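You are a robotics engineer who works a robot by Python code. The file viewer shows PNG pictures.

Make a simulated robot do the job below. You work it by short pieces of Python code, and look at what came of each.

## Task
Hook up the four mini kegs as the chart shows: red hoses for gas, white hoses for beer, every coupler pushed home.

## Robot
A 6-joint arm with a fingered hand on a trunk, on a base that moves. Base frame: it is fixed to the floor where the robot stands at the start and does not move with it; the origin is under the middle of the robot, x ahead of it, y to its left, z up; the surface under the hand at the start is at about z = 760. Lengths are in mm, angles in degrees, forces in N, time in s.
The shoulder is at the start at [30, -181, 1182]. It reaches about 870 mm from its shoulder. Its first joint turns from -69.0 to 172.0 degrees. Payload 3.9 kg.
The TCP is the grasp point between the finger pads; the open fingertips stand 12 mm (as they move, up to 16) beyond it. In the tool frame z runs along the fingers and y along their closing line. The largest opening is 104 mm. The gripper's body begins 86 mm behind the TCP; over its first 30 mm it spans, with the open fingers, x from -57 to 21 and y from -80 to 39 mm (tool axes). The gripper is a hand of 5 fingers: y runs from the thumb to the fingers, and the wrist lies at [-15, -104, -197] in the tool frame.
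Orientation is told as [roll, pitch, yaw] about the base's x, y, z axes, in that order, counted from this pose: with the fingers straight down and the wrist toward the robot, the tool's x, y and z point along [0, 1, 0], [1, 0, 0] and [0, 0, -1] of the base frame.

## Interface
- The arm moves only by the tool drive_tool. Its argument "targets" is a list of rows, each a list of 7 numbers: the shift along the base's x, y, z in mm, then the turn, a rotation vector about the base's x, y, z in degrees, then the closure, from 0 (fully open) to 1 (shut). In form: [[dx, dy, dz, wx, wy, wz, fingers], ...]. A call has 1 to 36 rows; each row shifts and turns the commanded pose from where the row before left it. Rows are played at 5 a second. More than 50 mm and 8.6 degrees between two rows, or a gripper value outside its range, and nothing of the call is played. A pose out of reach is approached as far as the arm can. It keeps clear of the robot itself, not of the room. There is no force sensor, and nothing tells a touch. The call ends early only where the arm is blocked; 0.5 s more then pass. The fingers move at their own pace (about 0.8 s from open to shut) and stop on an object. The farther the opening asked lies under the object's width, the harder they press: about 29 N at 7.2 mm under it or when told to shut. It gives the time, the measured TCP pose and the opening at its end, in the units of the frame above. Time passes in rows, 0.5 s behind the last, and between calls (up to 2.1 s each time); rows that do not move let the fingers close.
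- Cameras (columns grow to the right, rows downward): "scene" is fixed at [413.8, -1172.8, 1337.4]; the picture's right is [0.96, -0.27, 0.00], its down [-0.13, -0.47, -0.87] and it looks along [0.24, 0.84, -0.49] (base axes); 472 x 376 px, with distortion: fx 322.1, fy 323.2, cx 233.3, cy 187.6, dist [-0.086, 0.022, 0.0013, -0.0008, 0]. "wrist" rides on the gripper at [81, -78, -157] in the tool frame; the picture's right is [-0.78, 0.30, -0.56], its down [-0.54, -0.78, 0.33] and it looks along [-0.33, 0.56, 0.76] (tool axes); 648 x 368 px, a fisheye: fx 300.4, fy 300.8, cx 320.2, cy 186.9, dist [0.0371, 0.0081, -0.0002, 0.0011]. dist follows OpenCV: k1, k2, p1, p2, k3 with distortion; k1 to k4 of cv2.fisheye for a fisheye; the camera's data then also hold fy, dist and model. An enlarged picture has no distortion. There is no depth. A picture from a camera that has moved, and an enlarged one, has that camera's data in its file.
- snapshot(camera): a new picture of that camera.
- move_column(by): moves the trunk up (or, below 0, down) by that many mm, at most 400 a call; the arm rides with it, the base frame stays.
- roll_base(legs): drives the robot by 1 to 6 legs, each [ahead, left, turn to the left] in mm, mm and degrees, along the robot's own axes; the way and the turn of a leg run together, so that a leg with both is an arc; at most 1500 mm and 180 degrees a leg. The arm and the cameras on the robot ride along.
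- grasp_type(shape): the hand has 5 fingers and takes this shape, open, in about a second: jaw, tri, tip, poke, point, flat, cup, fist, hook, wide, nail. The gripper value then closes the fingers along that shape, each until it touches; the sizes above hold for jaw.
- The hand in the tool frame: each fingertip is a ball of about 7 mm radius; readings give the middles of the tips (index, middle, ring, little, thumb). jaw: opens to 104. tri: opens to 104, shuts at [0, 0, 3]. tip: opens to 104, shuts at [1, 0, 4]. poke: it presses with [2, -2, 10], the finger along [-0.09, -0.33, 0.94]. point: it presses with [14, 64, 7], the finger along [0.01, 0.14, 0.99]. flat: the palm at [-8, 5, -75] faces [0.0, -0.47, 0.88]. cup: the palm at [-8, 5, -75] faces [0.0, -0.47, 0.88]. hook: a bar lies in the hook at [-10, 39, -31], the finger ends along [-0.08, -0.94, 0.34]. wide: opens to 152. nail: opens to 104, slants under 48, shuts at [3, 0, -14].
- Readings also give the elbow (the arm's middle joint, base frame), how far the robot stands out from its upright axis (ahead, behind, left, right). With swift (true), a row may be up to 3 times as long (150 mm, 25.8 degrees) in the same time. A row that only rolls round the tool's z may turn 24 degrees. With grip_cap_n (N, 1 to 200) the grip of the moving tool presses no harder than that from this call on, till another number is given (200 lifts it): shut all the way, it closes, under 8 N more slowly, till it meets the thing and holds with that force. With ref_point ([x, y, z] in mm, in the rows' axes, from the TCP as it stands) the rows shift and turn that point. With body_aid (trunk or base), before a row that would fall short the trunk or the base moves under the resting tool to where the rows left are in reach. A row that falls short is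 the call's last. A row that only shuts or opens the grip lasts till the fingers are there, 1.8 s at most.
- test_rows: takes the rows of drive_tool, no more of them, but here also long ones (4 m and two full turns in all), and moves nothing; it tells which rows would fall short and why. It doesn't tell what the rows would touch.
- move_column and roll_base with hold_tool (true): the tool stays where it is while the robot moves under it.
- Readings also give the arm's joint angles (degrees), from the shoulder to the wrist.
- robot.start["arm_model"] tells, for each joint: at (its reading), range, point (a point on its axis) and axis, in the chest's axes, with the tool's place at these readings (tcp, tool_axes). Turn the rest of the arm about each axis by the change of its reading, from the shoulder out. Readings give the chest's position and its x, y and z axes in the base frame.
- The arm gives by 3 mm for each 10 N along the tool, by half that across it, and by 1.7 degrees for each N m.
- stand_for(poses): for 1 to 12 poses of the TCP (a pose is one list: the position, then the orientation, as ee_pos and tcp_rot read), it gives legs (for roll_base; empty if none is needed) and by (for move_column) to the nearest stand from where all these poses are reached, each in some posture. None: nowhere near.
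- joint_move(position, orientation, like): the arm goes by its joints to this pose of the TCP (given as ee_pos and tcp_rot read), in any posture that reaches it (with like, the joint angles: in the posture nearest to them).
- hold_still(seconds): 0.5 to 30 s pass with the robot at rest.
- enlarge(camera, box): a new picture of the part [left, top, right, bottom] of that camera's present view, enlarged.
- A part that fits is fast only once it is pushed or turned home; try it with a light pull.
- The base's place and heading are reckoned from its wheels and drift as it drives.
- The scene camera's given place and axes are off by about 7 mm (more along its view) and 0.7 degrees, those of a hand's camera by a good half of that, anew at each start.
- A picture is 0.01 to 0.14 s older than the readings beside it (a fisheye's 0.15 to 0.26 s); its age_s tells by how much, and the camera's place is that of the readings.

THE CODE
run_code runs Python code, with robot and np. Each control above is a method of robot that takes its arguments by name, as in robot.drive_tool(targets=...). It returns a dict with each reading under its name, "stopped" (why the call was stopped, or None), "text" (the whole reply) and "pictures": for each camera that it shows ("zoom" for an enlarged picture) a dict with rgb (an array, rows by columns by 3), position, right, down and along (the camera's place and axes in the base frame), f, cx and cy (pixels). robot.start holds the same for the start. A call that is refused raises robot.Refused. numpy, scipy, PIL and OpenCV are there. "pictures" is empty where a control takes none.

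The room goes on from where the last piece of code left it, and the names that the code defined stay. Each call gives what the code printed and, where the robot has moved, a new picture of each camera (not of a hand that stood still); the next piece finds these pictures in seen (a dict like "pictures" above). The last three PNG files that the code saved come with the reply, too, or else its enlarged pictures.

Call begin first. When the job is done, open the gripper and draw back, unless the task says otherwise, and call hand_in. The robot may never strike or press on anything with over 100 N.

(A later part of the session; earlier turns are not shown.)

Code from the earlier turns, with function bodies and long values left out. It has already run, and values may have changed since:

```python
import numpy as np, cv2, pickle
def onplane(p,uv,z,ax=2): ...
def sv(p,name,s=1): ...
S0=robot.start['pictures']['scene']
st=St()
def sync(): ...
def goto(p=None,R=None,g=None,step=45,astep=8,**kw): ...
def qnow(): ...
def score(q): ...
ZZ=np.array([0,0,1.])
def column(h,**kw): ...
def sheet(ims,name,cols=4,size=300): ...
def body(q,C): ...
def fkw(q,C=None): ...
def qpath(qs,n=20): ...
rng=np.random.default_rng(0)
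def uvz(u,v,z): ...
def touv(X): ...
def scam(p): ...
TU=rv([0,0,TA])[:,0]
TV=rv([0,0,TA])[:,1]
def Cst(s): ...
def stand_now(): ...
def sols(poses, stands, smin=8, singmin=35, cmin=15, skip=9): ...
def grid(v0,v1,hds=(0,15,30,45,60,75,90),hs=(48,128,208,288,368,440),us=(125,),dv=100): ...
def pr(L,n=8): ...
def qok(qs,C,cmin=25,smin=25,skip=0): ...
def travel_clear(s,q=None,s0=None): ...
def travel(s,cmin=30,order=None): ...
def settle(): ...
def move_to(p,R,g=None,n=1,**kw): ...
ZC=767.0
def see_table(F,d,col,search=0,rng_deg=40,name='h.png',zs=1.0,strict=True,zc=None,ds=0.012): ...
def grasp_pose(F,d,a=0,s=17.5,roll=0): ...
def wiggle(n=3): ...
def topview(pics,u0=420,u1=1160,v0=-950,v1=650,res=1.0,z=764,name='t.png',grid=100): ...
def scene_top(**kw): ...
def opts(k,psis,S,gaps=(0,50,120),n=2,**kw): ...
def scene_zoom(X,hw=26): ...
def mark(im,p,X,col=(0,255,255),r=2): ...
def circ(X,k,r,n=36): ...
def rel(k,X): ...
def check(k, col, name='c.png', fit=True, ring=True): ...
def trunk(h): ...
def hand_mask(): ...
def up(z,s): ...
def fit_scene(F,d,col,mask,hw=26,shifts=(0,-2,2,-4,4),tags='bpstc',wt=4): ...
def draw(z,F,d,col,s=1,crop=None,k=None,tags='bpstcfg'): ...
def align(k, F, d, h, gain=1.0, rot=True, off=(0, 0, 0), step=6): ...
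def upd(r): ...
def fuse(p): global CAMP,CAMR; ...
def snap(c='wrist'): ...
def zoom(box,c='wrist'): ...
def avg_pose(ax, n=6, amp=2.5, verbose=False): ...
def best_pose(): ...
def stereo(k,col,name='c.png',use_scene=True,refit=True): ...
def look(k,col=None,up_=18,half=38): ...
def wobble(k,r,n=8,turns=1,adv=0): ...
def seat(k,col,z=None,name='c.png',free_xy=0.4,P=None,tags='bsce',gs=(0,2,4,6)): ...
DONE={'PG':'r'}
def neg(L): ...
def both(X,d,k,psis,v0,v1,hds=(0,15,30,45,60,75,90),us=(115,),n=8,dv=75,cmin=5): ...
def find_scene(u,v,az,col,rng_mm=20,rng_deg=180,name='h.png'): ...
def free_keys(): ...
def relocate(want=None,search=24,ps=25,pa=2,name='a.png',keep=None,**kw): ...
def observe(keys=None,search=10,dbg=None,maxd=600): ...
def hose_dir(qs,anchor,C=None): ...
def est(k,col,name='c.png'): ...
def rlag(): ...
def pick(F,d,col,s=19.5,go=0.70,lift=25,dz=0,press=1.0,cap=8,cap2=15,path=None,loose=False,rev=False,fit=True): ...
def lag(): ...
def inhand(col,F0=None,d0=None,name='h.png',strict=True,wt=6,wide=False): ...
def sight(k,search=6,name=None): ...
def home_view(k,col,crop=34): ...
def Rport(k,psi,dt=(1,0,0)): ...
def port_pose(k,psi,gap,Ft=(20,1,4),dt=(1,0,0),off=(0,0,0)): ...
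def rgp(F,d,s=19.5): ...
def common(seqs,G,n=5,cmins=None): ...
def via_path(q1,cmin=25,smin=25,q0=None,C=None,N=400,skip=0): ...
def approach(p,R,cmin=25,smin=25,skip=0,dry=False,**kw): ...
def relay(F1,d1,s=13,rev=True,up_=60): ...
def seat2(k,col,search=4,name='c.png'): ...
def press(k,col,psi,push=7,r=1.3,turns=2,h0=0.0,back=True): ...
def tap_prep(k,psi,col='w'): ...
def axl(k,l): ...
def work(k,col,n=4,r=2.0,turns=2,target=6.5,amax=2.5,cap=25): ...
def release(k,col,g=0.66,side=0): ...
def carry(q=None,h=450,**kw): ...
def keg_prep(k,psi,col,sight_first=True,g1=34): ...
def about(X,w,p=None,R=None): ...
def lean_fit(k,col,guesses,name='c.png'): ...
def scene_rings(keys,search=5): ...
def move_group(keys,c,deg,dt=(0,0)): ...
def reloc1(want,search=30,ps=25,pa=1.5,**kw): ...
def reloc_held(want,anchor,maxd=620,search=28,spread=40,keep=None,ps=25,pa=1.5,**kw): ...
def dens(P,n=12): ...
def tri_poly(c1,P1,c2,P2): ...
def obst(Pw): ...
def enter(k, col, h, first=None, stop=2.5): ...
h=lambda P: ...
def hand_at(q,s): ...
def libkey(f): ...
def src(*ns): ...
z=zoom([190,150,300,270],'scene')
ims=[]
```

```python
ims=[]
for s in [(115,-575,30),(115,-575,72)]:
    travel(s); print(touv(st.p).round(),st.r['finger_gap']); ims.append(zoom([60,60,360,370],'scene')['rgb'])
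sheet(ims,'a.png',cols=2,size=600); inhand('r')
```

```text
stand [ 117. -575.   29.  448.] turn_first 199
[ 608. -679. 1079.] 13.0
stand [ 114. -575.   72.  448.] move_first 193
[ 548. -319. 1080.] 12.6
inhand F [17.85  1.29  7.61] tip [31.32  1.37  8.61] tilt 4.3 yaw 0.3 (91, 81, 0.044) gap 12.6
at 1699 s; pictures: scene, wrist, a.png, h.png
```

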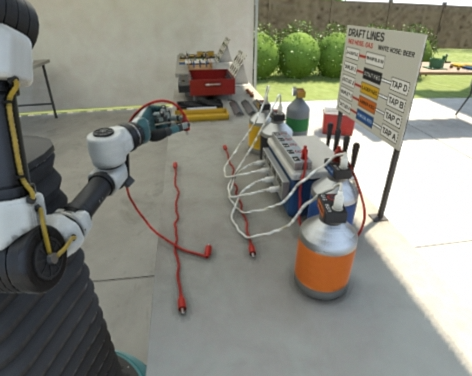

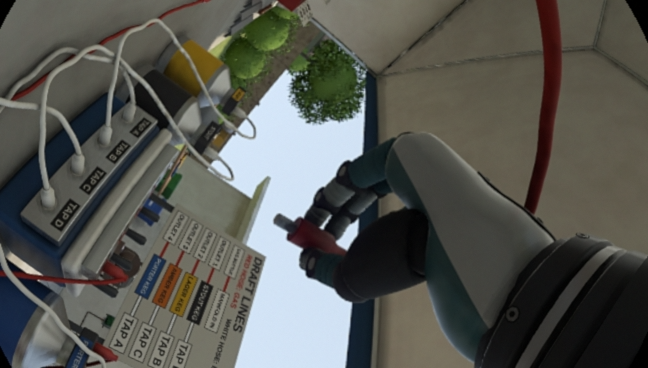

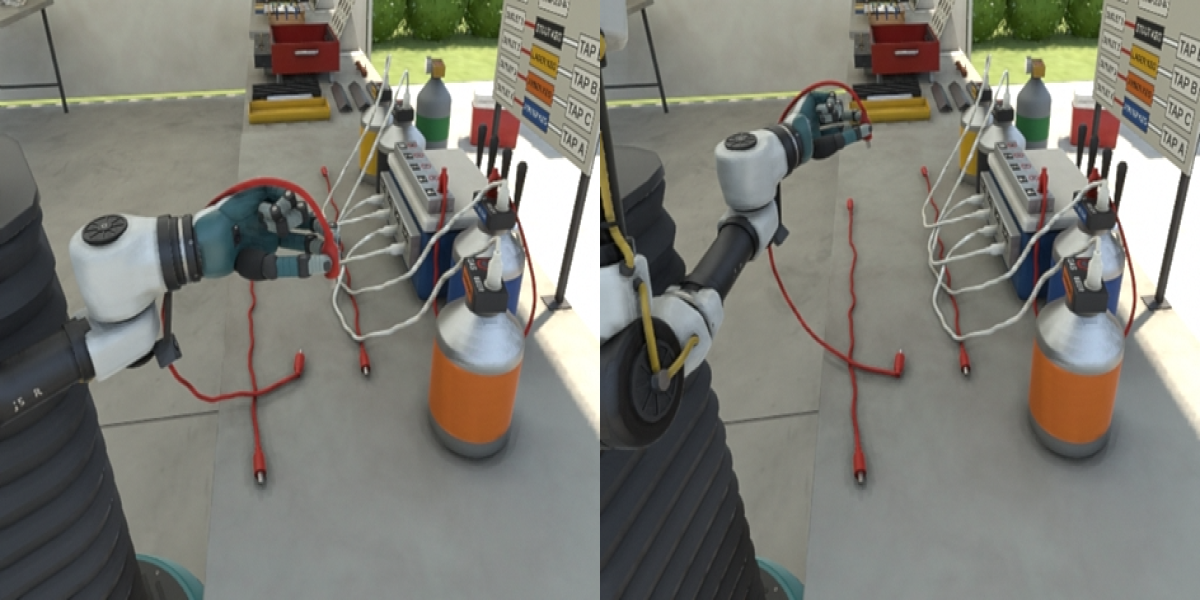

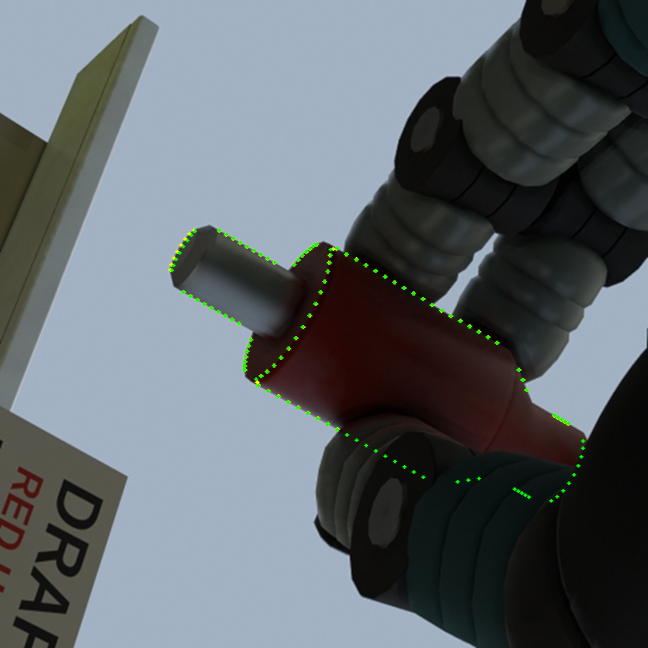

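```python
print(free_keys())
reloc_held(['M3','M2','M1'],(600,-400,800),maxd=560)
print(stand_now(), touv(st.p).round())
```

```text
['bot', 'LG', 'SG', 'IN', 'M1', 'M2', 'M3', 'AG']
view [ 725. -271. 1191.] [ 29.  23. -13.  22. -27.  51.]
loc [['IN', 'M1', 'M2', 'M3']] shift [ 16.15 -29.9    0.  ] dyaw -1.46 maxres 1.0
(np.float64(105.27373046268896), np.float64(-568.0010950046593), np.float64(73.15376855334199), 448.0) [ 711. -249. 1188.]
at 1704 s; pictures: scene, wrist, a.png
```

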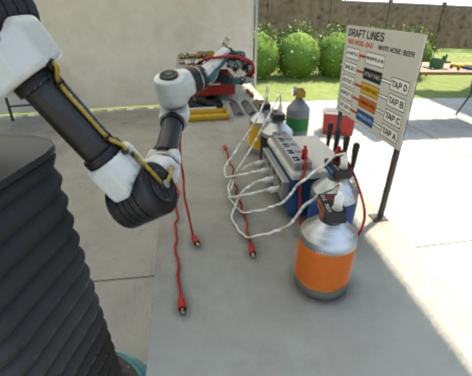

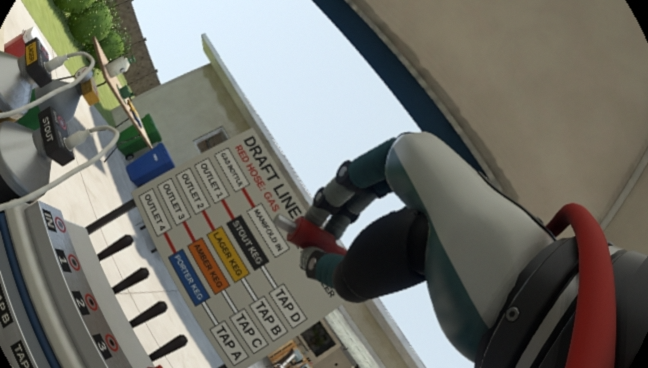

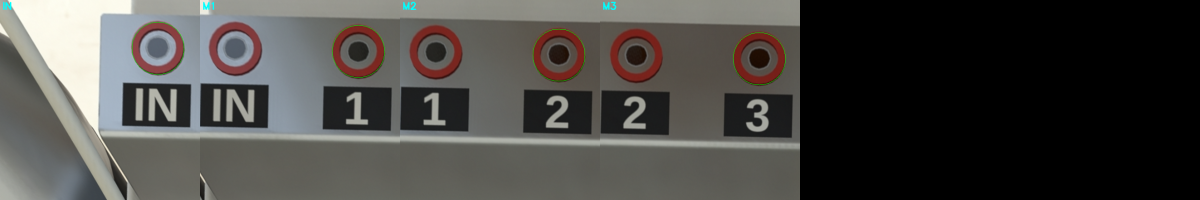

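```python
p,R=port_pose('M3',-10,140,st.Ft,st.dt); p=p-130*TU
qs=approach(p,R,dry=True); print([q.round() for q in qs], qnow().round(), touv(p))
approach(p,R,step=20,astep=4); settle(); print(st.r['finger_gap'])
sv(zoom([120,20,330,270],'scene')['rgb'],'a.png')
```

```text
[array([ 11.,  22.,  90., -53., -48., -15.])] [  2.  30. 107. -60. -52.  48.] [ 745.26 -223.95 1104.67]
11.9
at 1709 s; pictures: scene, wrist, a.png
```

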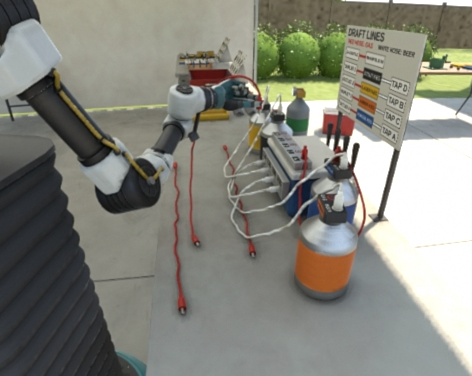

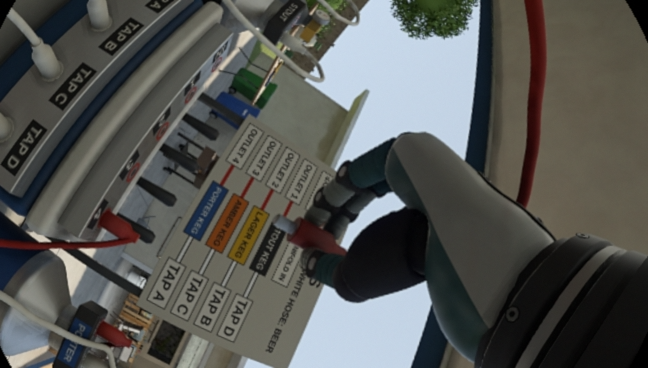

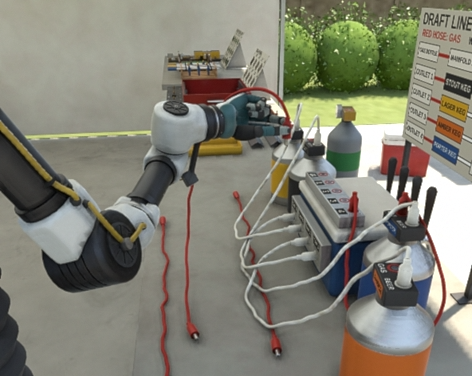

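```python
inhand('r'); trunk(250); print(qnow().round(), st.r['finger_gap'])
```

```text
inhand F [17.96  0.87  7.3 ] tip [31.42  0.7   8.26] tilt 4.1 yaw -0.7 (91, 74, 0.05) gap 11.9
[ 34.  26. 113. -30. -74. -50.] 11.9
at 1713 s; pictures: scene, wrist, h.png
```

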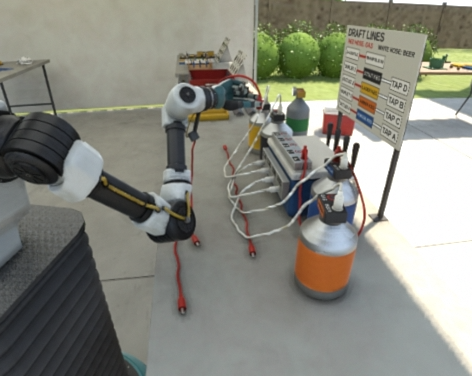

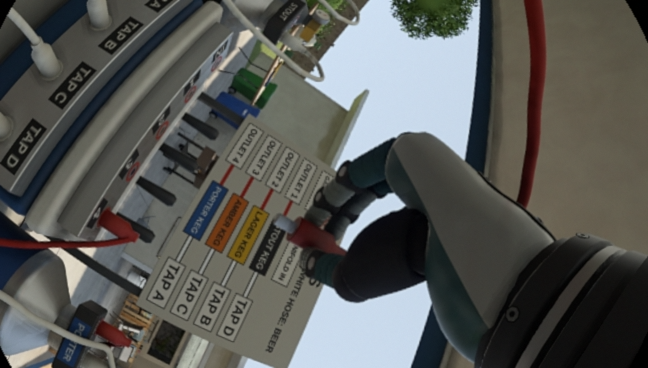

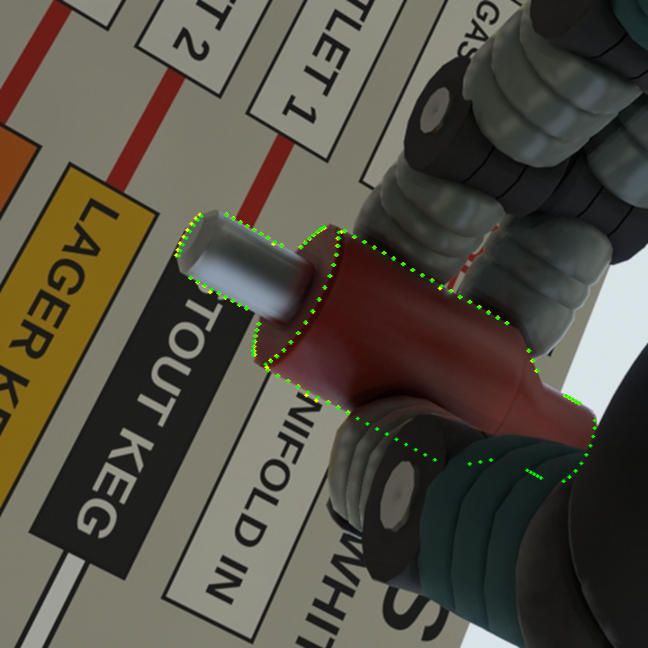

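```python
p,R=port_pose('M3',-10,100,st.Ft,st.dt); move_to(p,R,step=15)
r=keg_prep('M3',-10,'r'); print(qnow().round(), st.r['finger_gap'])
```

```text
M3 ring at [ 1.85 -0.59  0.  ] across ray [ 0.36 -0.98  0.4 ] rad 12.15 rms 0.21 90 0.71
inhand F [18.61  0.33  6.6 ] tip [32.07  0.16  7.65] tilt 4.5 yaw -0.7 (90, 83, 0.04) gap 12.1
inhand F [18.77  1.01  7.01] tip [32.22  0.86  8.21] tilt 5.1 yaw -0.6 (90, 75, 0.033) gap 12.0
scene fit (65, 39, 0.128) views 54 depth change 1.4 scene lateral -1.09
  tip [ 1.47  0.3  21.01] face [ 1.46  0.35 34.21] axis off [-0.22 -0.03  0.  ] Ft [18.31  1.59  8.19] dt [ 1.   -0.02  0.08]
inhand F [18.96  0.84  6.69] tip [32.42  0.65  7.78] tilt 4.7 yaw -0.8 (90, 85, 0.04) gap 12.0
scene fit (64, 38, 0.133) views 55 depth change 1.3 scene lateral -0.99
  tip [-0.28 -0.09 10.8 ] face [-0.34 -0.05 24.  ] axis off [-0.15 -0.26  0.  ] Ft [18.54  1.37  7.75] dt [ 1.   -0.01  0.08]
model tip [-0.06 -0.02  2.8 ] scene tip [-0.33  0.04  2.68] (65, 45, 0.126) lag [-1.3   0.54  0.46]
[ 24.  40.  85. -33. -46. -19.] 12.0
at 1728 s; pictures: scene, wrist, c1.png, c.png
```

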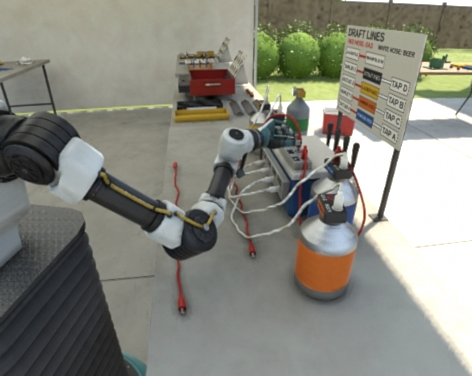

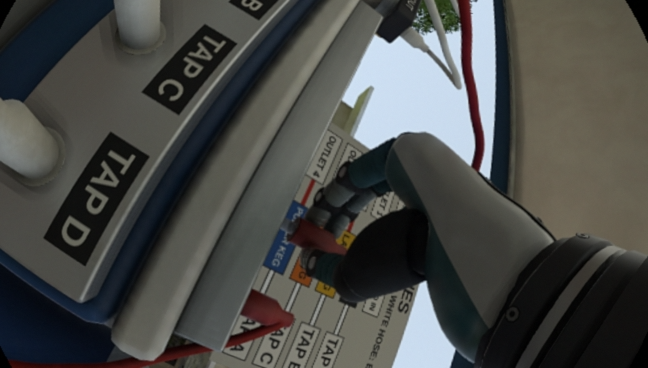

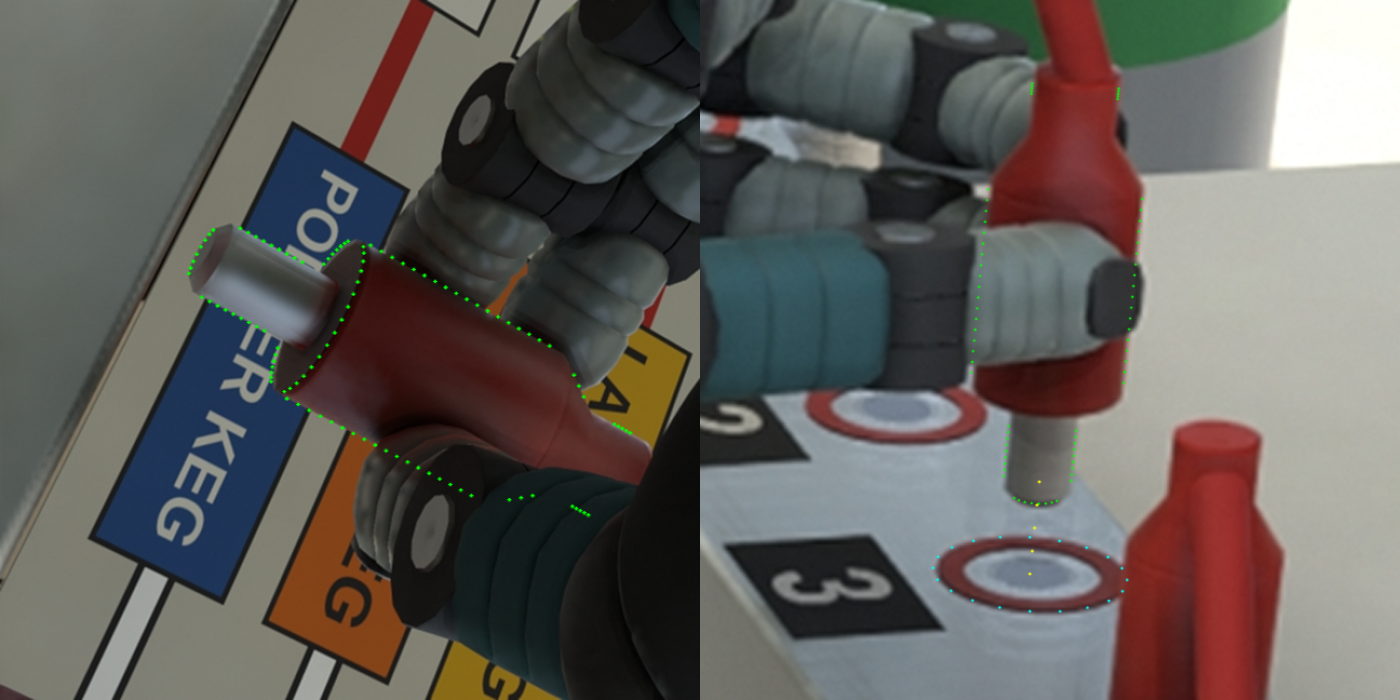

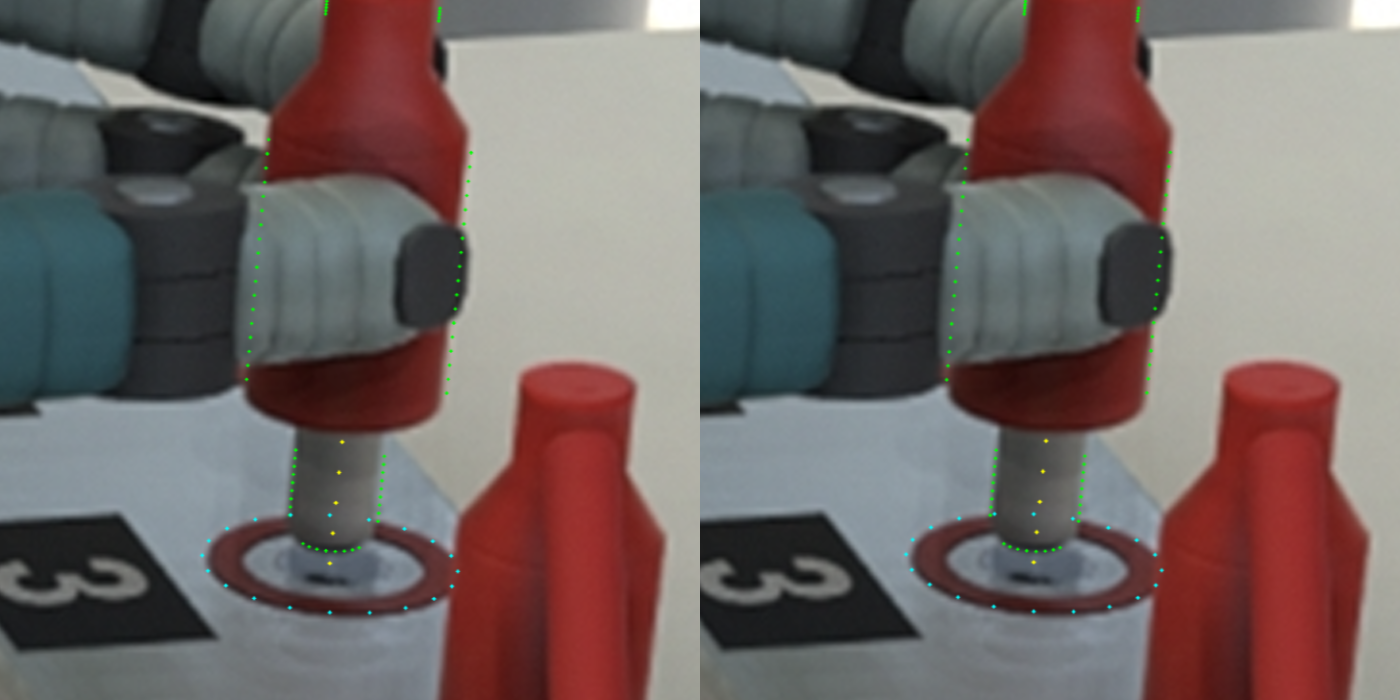

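```python
ims=enter('M3','r',2.7)
if st.ok: ims+=work('M3','r',n=6,r=1.7,turns=1,target=6.3)
sheet(ims,'a.png',cols=4,size=350)
```

```text
in 0.7 [-0.82 -0.47 -0.46] 12.0
in 3.2 [ 0.07 -0.45  1.21] 12.1
in 5.7 [0.28 1.29 1.65] 12.1
in 8.2 [0.87 0.6  3.17] 12.1
adv 2.5 [0.58 0.78 3.51] [ 0.02 -0.11 -0.01] 10.5
adv 2.5 [0.48 0.16 3.64] [ 0.09 -0.24 -0.03] 10.5
adv 2.5 [-0.86 -0.22  6.28] [ 0.11 -0.43  0.05] 9.4
adv 0.0 [-0.69 -0.04  5.99] [ 0.02 -0.4   0.03] 9.4
adv 0.3 [-0.56  0.03  6.29] [ 0.07 -0.36  0.01] 9.4
adv 0.0 [ 0.03 -0.33  5.75] [ 0.   -0.34  0.05] 9.6
at 1746 s; pictures: scene, wrist, a.png
```

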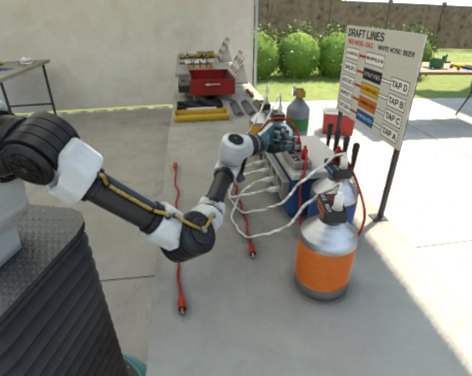

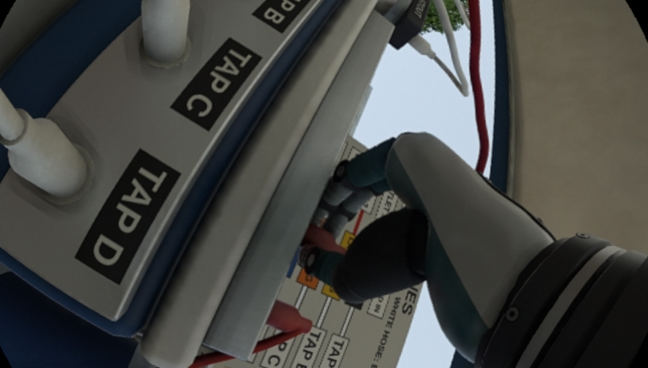

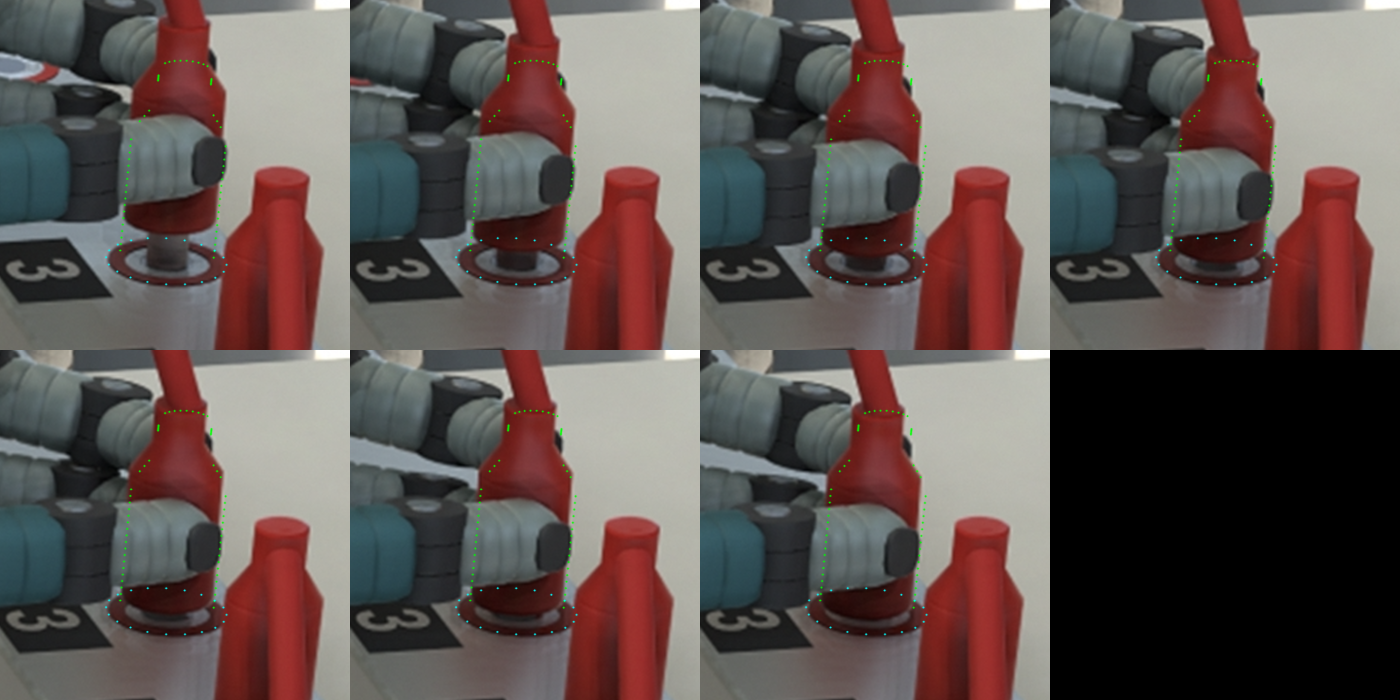

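```python
ims=work('M3','r',n=4,r=1.7,turns=1,target=6.5)
sheet(ims,'a.png',cols=4,size=350)
```

```text
adv 0.7 [-0.07 -0.72  6.15] [ 0.11 -0.34 -0.01] 9.7
adv 0.4 [-0.13 -1.37  6.04] [ 0.07 -0.38  0.02] 9.8
adv 0.5 [-0.53 -0.17  4.74] [-0.13 -0.13 -0.02] 9.6
adv 1.8 [-0.07 -0.4   5.68] [ 0.   -0.2   0.04] 9.6
at 1755 s; pictures: scene, wrist, a.png
```

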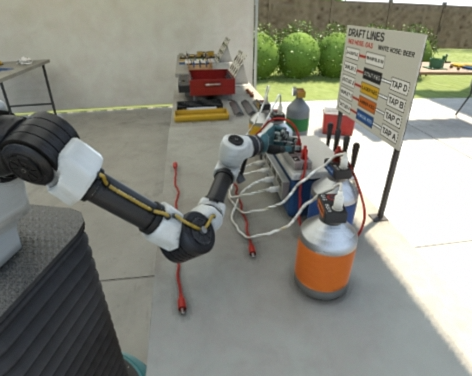

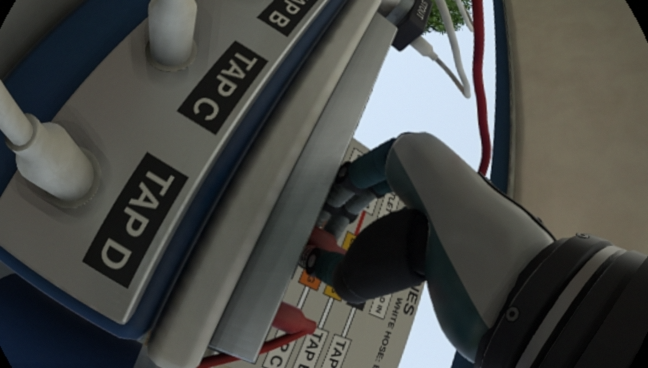

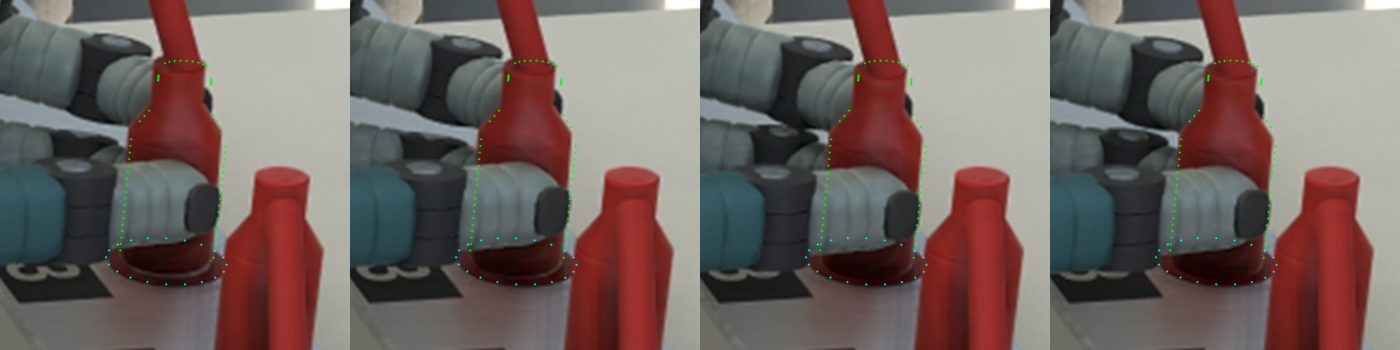

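```python
release('M3','r',g=0.68); seat2('M3','r'); sv(zoom([190,70,340,270],'scene')['rgb'],'a.png')
```

```text
ring [ 0.07 -0.48  0.  ] 50 0.055
M3 face [-0.02  0.01  0.45] lean [-0.93 -1.    0.  ] (57, 31, 0.129)
at 1762 s; pictures: scene, wrist, c.png, a.png
```

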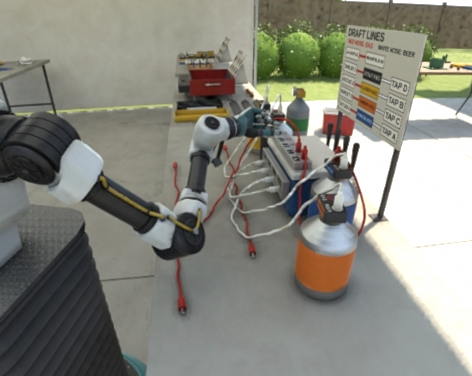

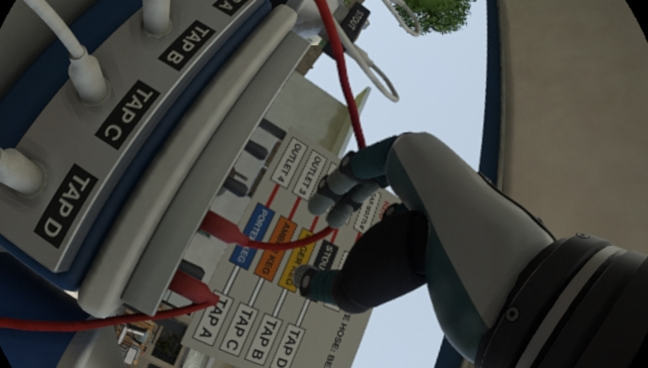

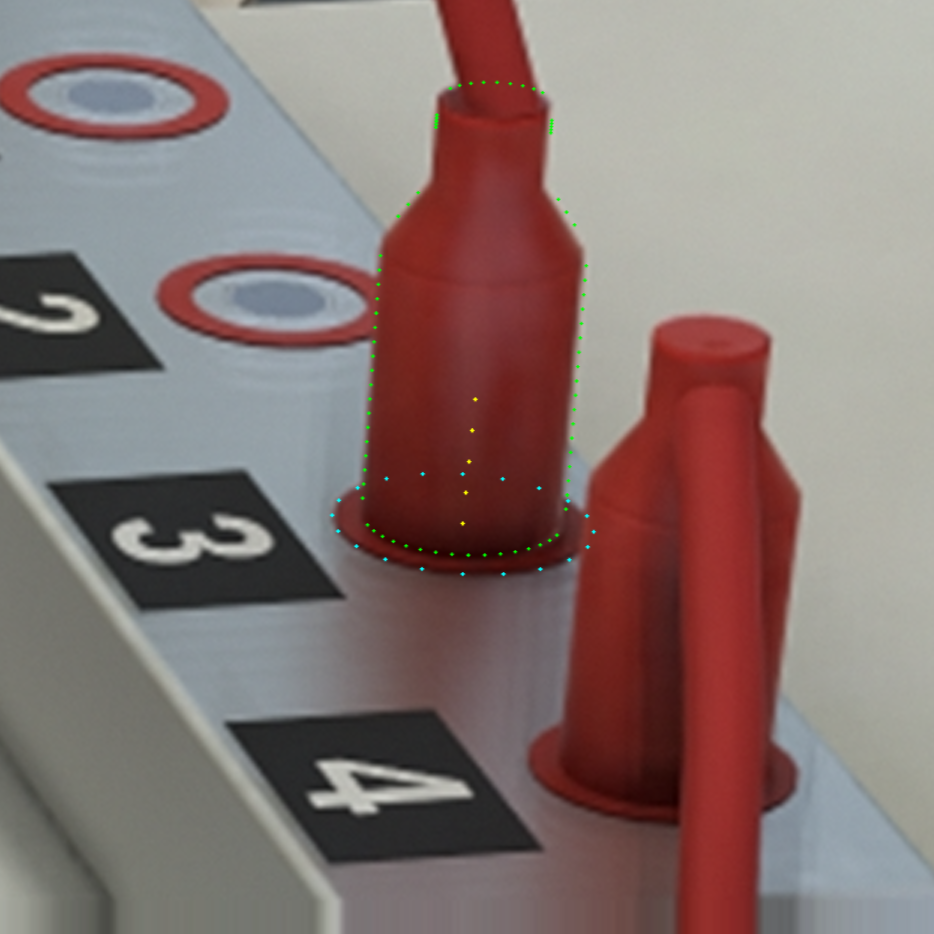

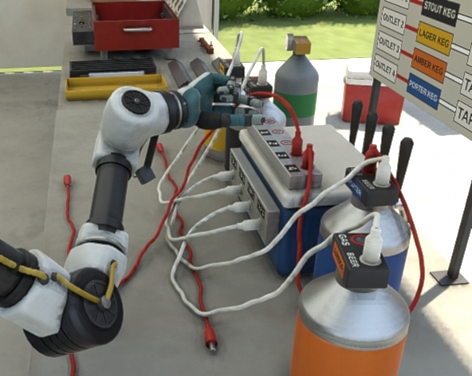

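```python
DONE['M3']='r' if isinstance(list(DONE.values())[0],str) else True
print(DONE)
sync(); goto(st.cp-60*TU-40*TV,step=12); goto(st.cp-50*TU-50*TV,step=15); settle(); print(qnow().round()); seat2('M3','r'); sv(zoom([160,70,340,290],'scene')['rgb'],'a.png')
```

```text
{'PG': 'r', 'M4': 'r', 'A': 'w', 'PB': 'w', 'C': 'w', 'AB': 'w', 'D': 'w', 'SB': 'w', 'B': 'w', 'LB': 'w', 'M3': 'r'}
[  4.  35. 128. -36. -74. -27.]
ring [ 0.09 -0.52  0.  ] 50 0.065
M3 face [-0.02  0.01  0.11] lean [-0.98 -1.29  0.  ] (57, 29, 0.148)
at 1766 s; pictures: scene, wrist, c.png, a.png
```

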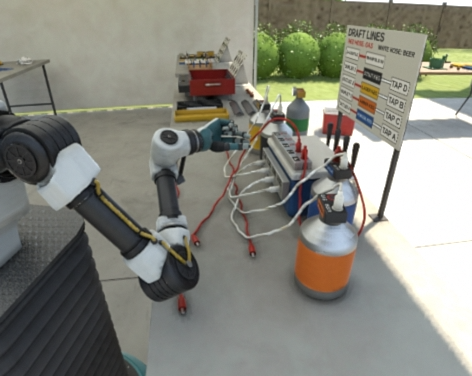

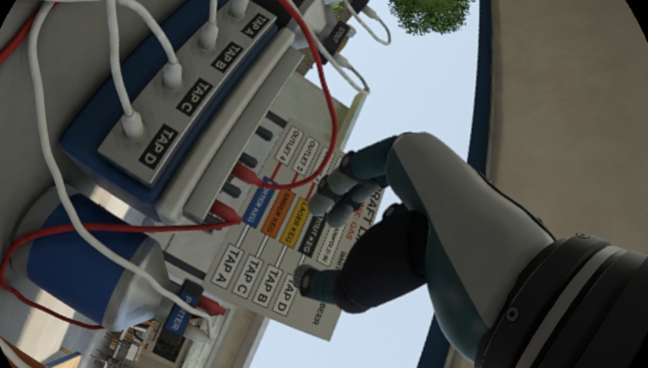

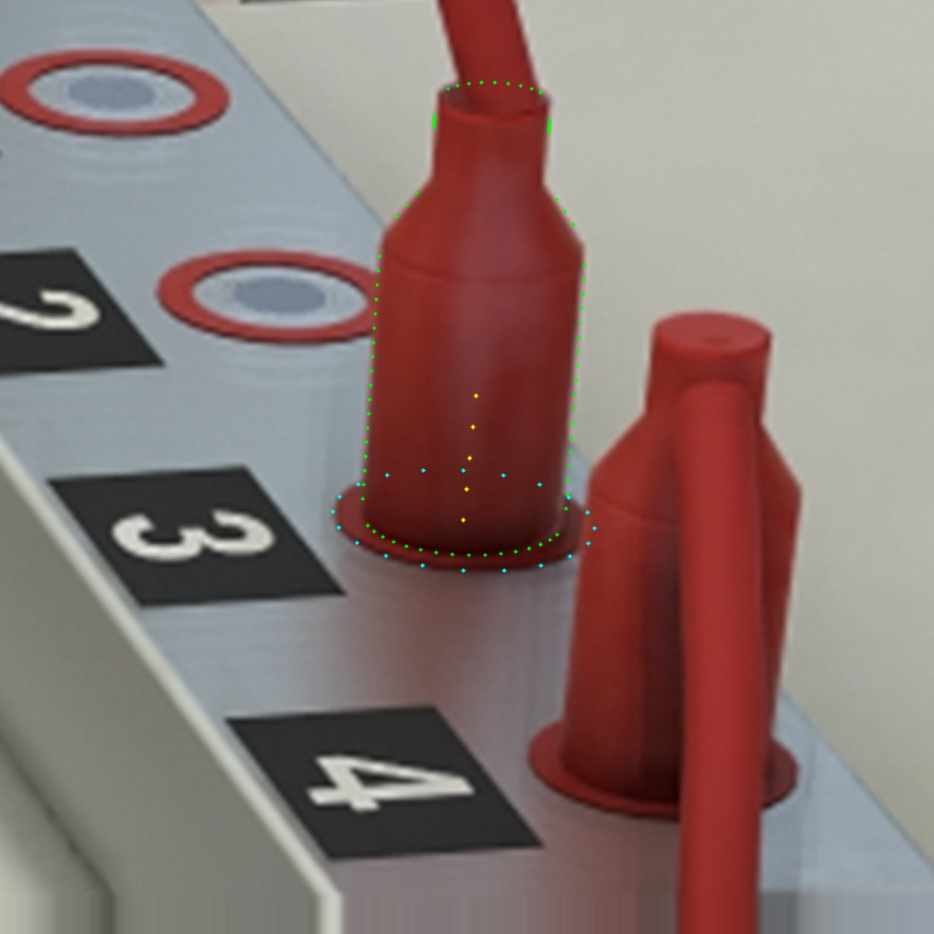

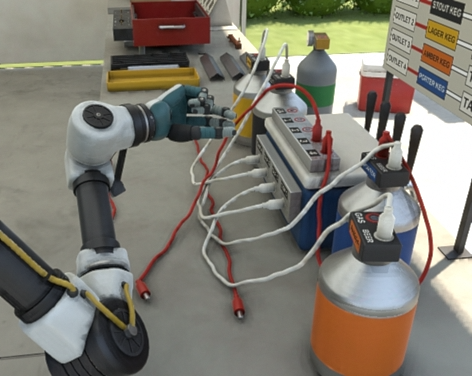

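```python
sync(); goto(st.cp-40*TU+40*ZZ,step=20); column(430); print(qnow().round(), touv(st.p).round())
X=onplane(scam(S0),[196,242],ZC); print(touv(X))
F,d=find_scene(*touv(X)[:2],-100,'r',rng_mm=25,rng_deg=60)
g,Rg=grasp_pose(F,d,0,19.5)
G=grid(-1100,-400,hds=(30,40,50,58,66,75,85,95),hs=(300,370,440),us=(115,60),dv=50)
L=neg(sols([(g+[0,0,80],Rg),(g,Rg)],G)); pr(L,15)
```

```text
[ 12.  17. 128. -41. -74. -49.] [ 659. -302. 1236.]
[ 543.02 -402.08  767.  ]
scene F [ 545.53 -407.17  766.96] az -74 (100, 82, 0.066)
27 (115, -650, 95, 440) [ -22.   67.   93.  103.  -78. -109.] [ -10.   48.   78.   85.  -88. -117.] 42
24 (115, -550, 85, 440) [ -28.   68.  103.  100.  -77. -110.] [ -16.   47.   88.   81.  -89. -118.] 42
23 (60, -650, 95, 440) [ -17.   66.   81.  103.  -85. -118.] [  -2.   49.   63.   84.  -92. -128.] 42
22 (60, -550, 85, 440) [ -23.   67.   92.  101.  -84. -118.] [  -9.   48.   76.   82.  -93. -127.] 42
21 (115, -700, 95, 370) [ -14.   73.   95.  109.  -83. -103.] [  -5.   54.   84.   90.  -92. -109.] 42
21 (115, -450, 75, 440) [ -33.   70.  109.   98.  -77. -114.] [ -20.   46.   94.   77.  -92. -122.] 42
20 (115, -700, 95, 440) [  -5.   55.   85.   91.  -92. -108.] [   4.   42.   66.   76.  -95. -120.] 42
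20 (60, -450, 75, 440) [ -26.   68.   98.   98.  -84. -122.] [ -13.   48.   82.   78.  -95. -131.] 42
18 (115, -600, 85, 440) [ -12.   55.   97.   89.  -93. -107.] [  -4.   40.   81.   74.  -97. -119.] 42
18 (60, -600, 85, 370) [ -16.   75.   95.  109.  -87. -112.] [  -6.   55.   84.   88.  -97. -117.] 42
18 (60, -700, 95, 370) [  -8.   71.   83.  107.  -91. -111.] [   2.   54.   70.   88.  -97. -119.] 42
17 (115, -750, 95, 300) [  0.  74.  94. 111. -93. -97.] [   5.   59.   87.   95.  -98. -102.] 42
17 (60, -700, 95, 440) [   1.   55.   71.   89.  -98. -117.] [  15.   43.   47.   71.  -98. -133.] 42
16 (60, -600, 85, 440) [  -6.   56.   85.   90.  -97. -116.] [   3.   42.   67.   73.  -99. -128.] 42
15 (115, -500, 75, 440) [ -17.   55.  105.   87.  -94. -110.] [ -10.   39.   89.   70. -100. -122.] 42
at 1770 s; pictures: scene, wrist, h.png
```

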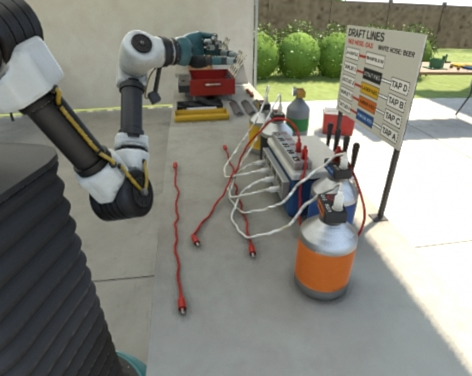

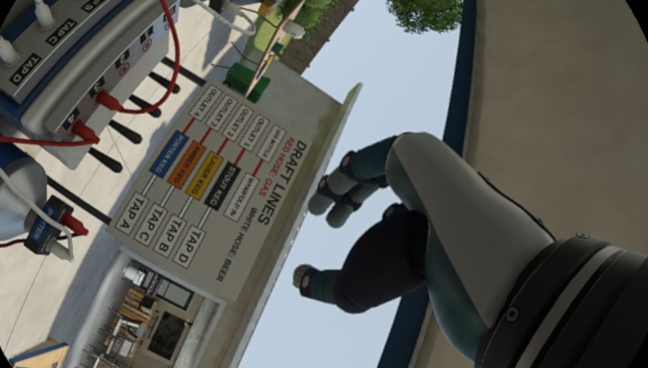

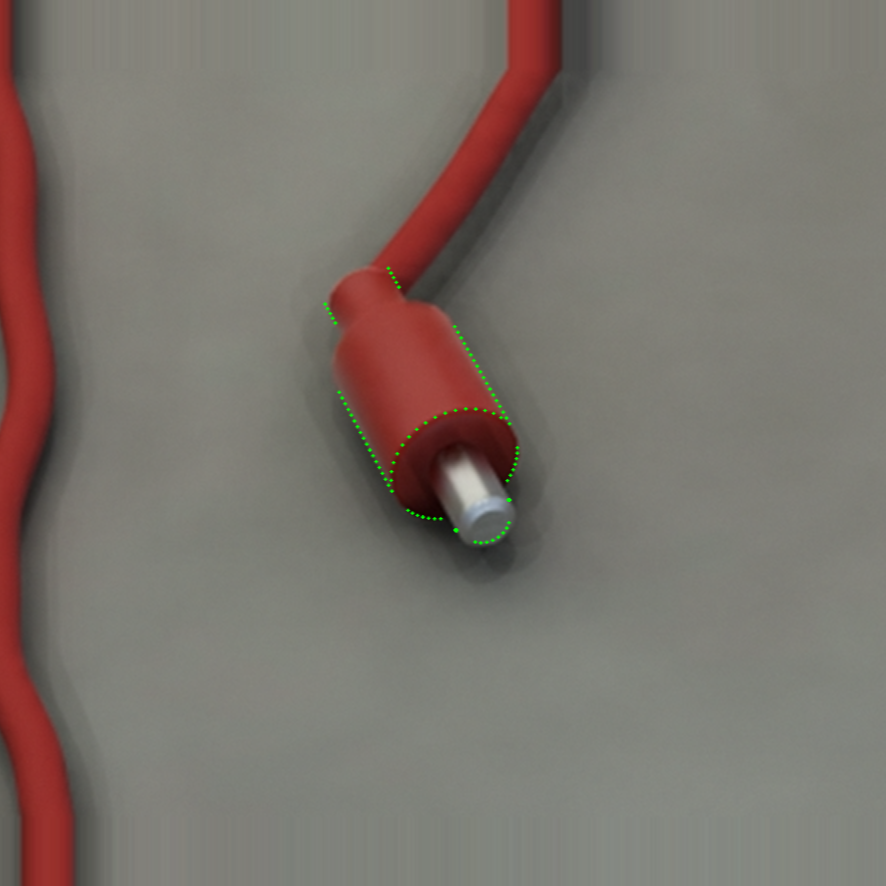

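```python
print(st.r['text'][:900])
s=(115,-570,86,440); L=neg(sols([(g+[0,0,80],Rg),(g,Rg)],[s])); pr(L)
print(travel_clear(s))
q1=L[0][2][0]; qs=via_path(q1,C=Cst(s)); print([q.round() for q in qs])
for q in qpath([qnow()]+qs,8): print(touv(fkw(q,Cst(s))[0]).round(), end=' ')
```

```text
clock: 1770.2
ee_pos: [631.1, -416.0, 1236.2]
tcp_rot: [-85.5, -0.7, 67.6]
finger_gap: 32.2
shape: tri
fingertips: [[9.2, 23.9, 4.4], [-7.8, 23.8, 4.3], [-24.6, -7.5, -56.1], [-36.2, -8.0, -61.8], [0.2, -25.5, 2.9]]
joint angles: [12.0, 16.7, 0.0, 128.5, -41.2, -73.9, -49.1]
elbow: [329.8, -604.9, 1020.3]
trunk travel left (down, up): [-430.0, 28.0]
robot x, y, heading: [34.4, -560.4, 61.1]
stands out: [474.0, 308.0, 284.0, 467.0]
chest position: [25.3, -587.5, 1324.0]
chest axes: [[0.4878, 0.8729, -0.0035], [-0.8729, 0.4878, 0.0028], [0.0041, 0.0017, 1.0]]
24 (115, -570, 86, 440) [ -24.   65.  101.   98.  -81. -109.] [ -13.   46.   86.   80.  -91. -118.] 42
{'turn_first': np.float64(200.27628275730927), 'move_first': np.float64(199.42347857777895)}
[array([ -24.,   65.,  101.,   98.,  -81., -109.])]
[ 588. -185. 1249.] [ 596. -150. 1164.] [ 598. -144. 1072.] [ 594. -166.  986.] [ 586. -213.  915.] [ 574. -273.  868.] [ 558. -336.  847.] [ 540. -388.  852.]
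at 1770 s; pictures: none, as the robot has not moved
```

```python
s=(115,-600,86,440)
L=neg(sols([(g+[0,0,140],Rg),(g+[0,0,80],Rg),(g,Rg)],[s],smin=3)); pr(L)
q1=L[0][2][0]; qs=via_path(q1,C=Cst(s)); print([q.round() for q in qs])
for q in qpath([qnow()]+qs,8): print(touv(fkw(q,Cst(s))[0]).round(), end=' ')
F2,d2=F.copy(),d.copy()
```

```text
Traceback (most recent call last):
  File "code248", line 3, in <module>
    q1=L[0][2][0]; qs=via_path(q1,C=Cst(s)); print([q.round() for q in qs])
       ~^^^
IndexError: list index out of range
at 1770 s; pictures: none, as the robot has not moved
```

```python
F2,d2=F.copy(),d.copy()
s=(115,-570,86,440); C=Cst(s)
L=neg(sols([(g+[0,0,80],Rg),(g,Rg)],[s])); q1=L[0][2][0]
hp=np.array([uvz(*p) for p in [(548,-370,767),(600,-290,775),(650,-210,810),(700,-150,870),(760,-130,950),(820,-170,1030),(881,-224,1000)]])
hp=dens(hp) if False else np.vstack([np.linspace(a,b,8) for a,b in zip(hp[:-1],hp[1:])])
def hclear(Q,C,hp):
    X,r=body(Q,C); return (np.linalg.norm(X[:,:,None]-hp[None,None],axis=3).min(2)-r).min(1)
print(hclear(qpath([qnow(),q1],25),C,hp).round())
best=[]
for i in range(400):
    qv=qnow()+(q1-qnow())*rng.uniform(.3,.8)+rng.normal(0,14,6)
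    if score(qv[None])[0]<8: continue
    pa=qpath([qnow(),qv,q1],14); c=hclear(pa,C,hp).min()
    if c>45:
        a,b,c2=qok([qnow(),qv,q1],C)
        if a>40 and b>28 and c2>20: best.append((np.abs(qv-qnow()).sum()+np.abs(qv-q1).sum(),c,qv))
best.sort(key=lambda t:t[0]); print([(round(b[0]),round(b[1]),b[2].round()) for b in best[:3]])
```

```text
[260. 260. 261. 253. 236. 220. 203. 188. 173. 159. 147. 135. 123. 114. 105.  95.  87.  81.  75.  69.  66.  65.  67.  71.  75.]
[(317, 55, array([  1.,  39., 102.,  12., -78., -81.])), (317, 54, array([-22.,  30., 123.,  43., -78., -95.])), (317, 74, array([ -8.,  51., 109.,  64., -75., -87.]))]
at 1770 s; pictures: none, as the robot has not moved
```

```python
travel(s); column(440); goto(g=0.70,grip_cap_n=8)
approach(g+[0,0,80],Rg,step=30,astep=6); settle()
F,d=see_table(F2,d2,'r',search=20,rng_deg=15,zs=0.4,strict=False); print(touv(F)-touv(F2))
```

```text
stand [ 116. -570.   85.  428.] turn_first 200
table F [ 545.09 -412.14  766.76] az -74.5 dz -0.01 (108, 91, 0.027) score 0.87
[-0.44 -4.97 -0.21]
at 1780 s; pictures: scene, wrist, h.png
```

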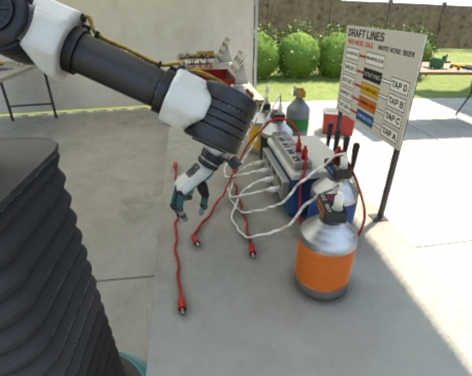

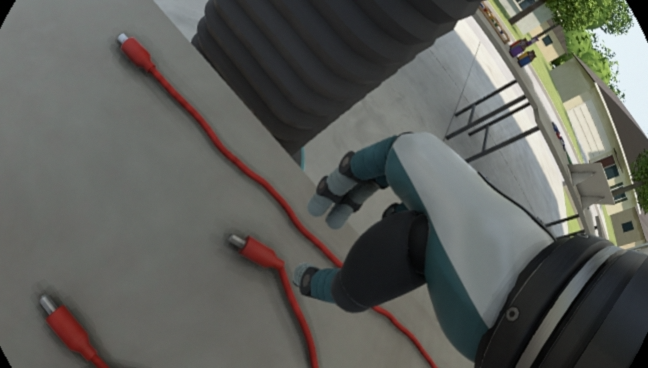

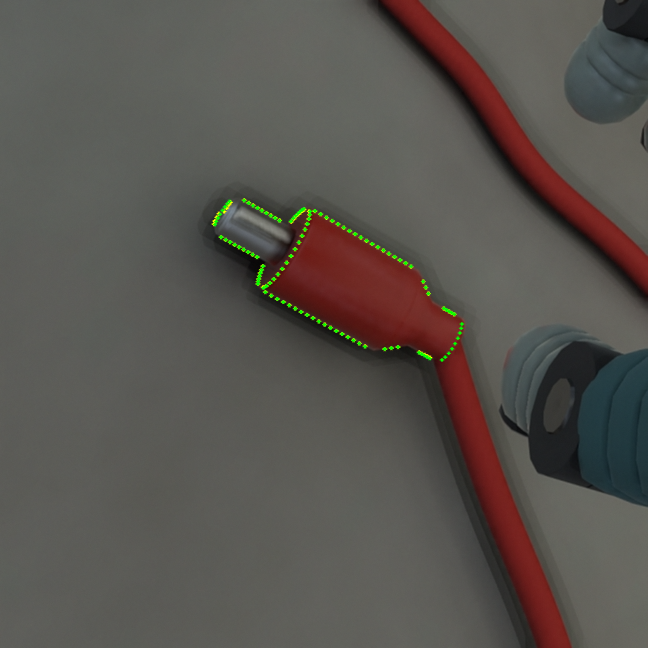

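```python
pick(F,d,'r',s=20)
```

```text
table F [ 544.91 -411.41  767.96] az -74.5 dz -0.01 (106, 97, 0.062) score 0.0
down [ 1.2  -1.16  0.3 ]
closed 16.7 [ 1.05 -0.9   0.  ]
inhand F [17.98  4.44  8.24] tip [31.44  5.33  8.68] tilt 1.9 yaw 3.8 (84, 59, 0.061) gap 14.8
[[9.2, 14.5, 4.3], [-9.0, 13.8, 3.5], [-24.8, -4.1, -65.4], [-37.0, -5.9, -70.4], [2.0, -12.3, 2.1]]
at 1792 s; pictures: scene, wrist, h.png
```

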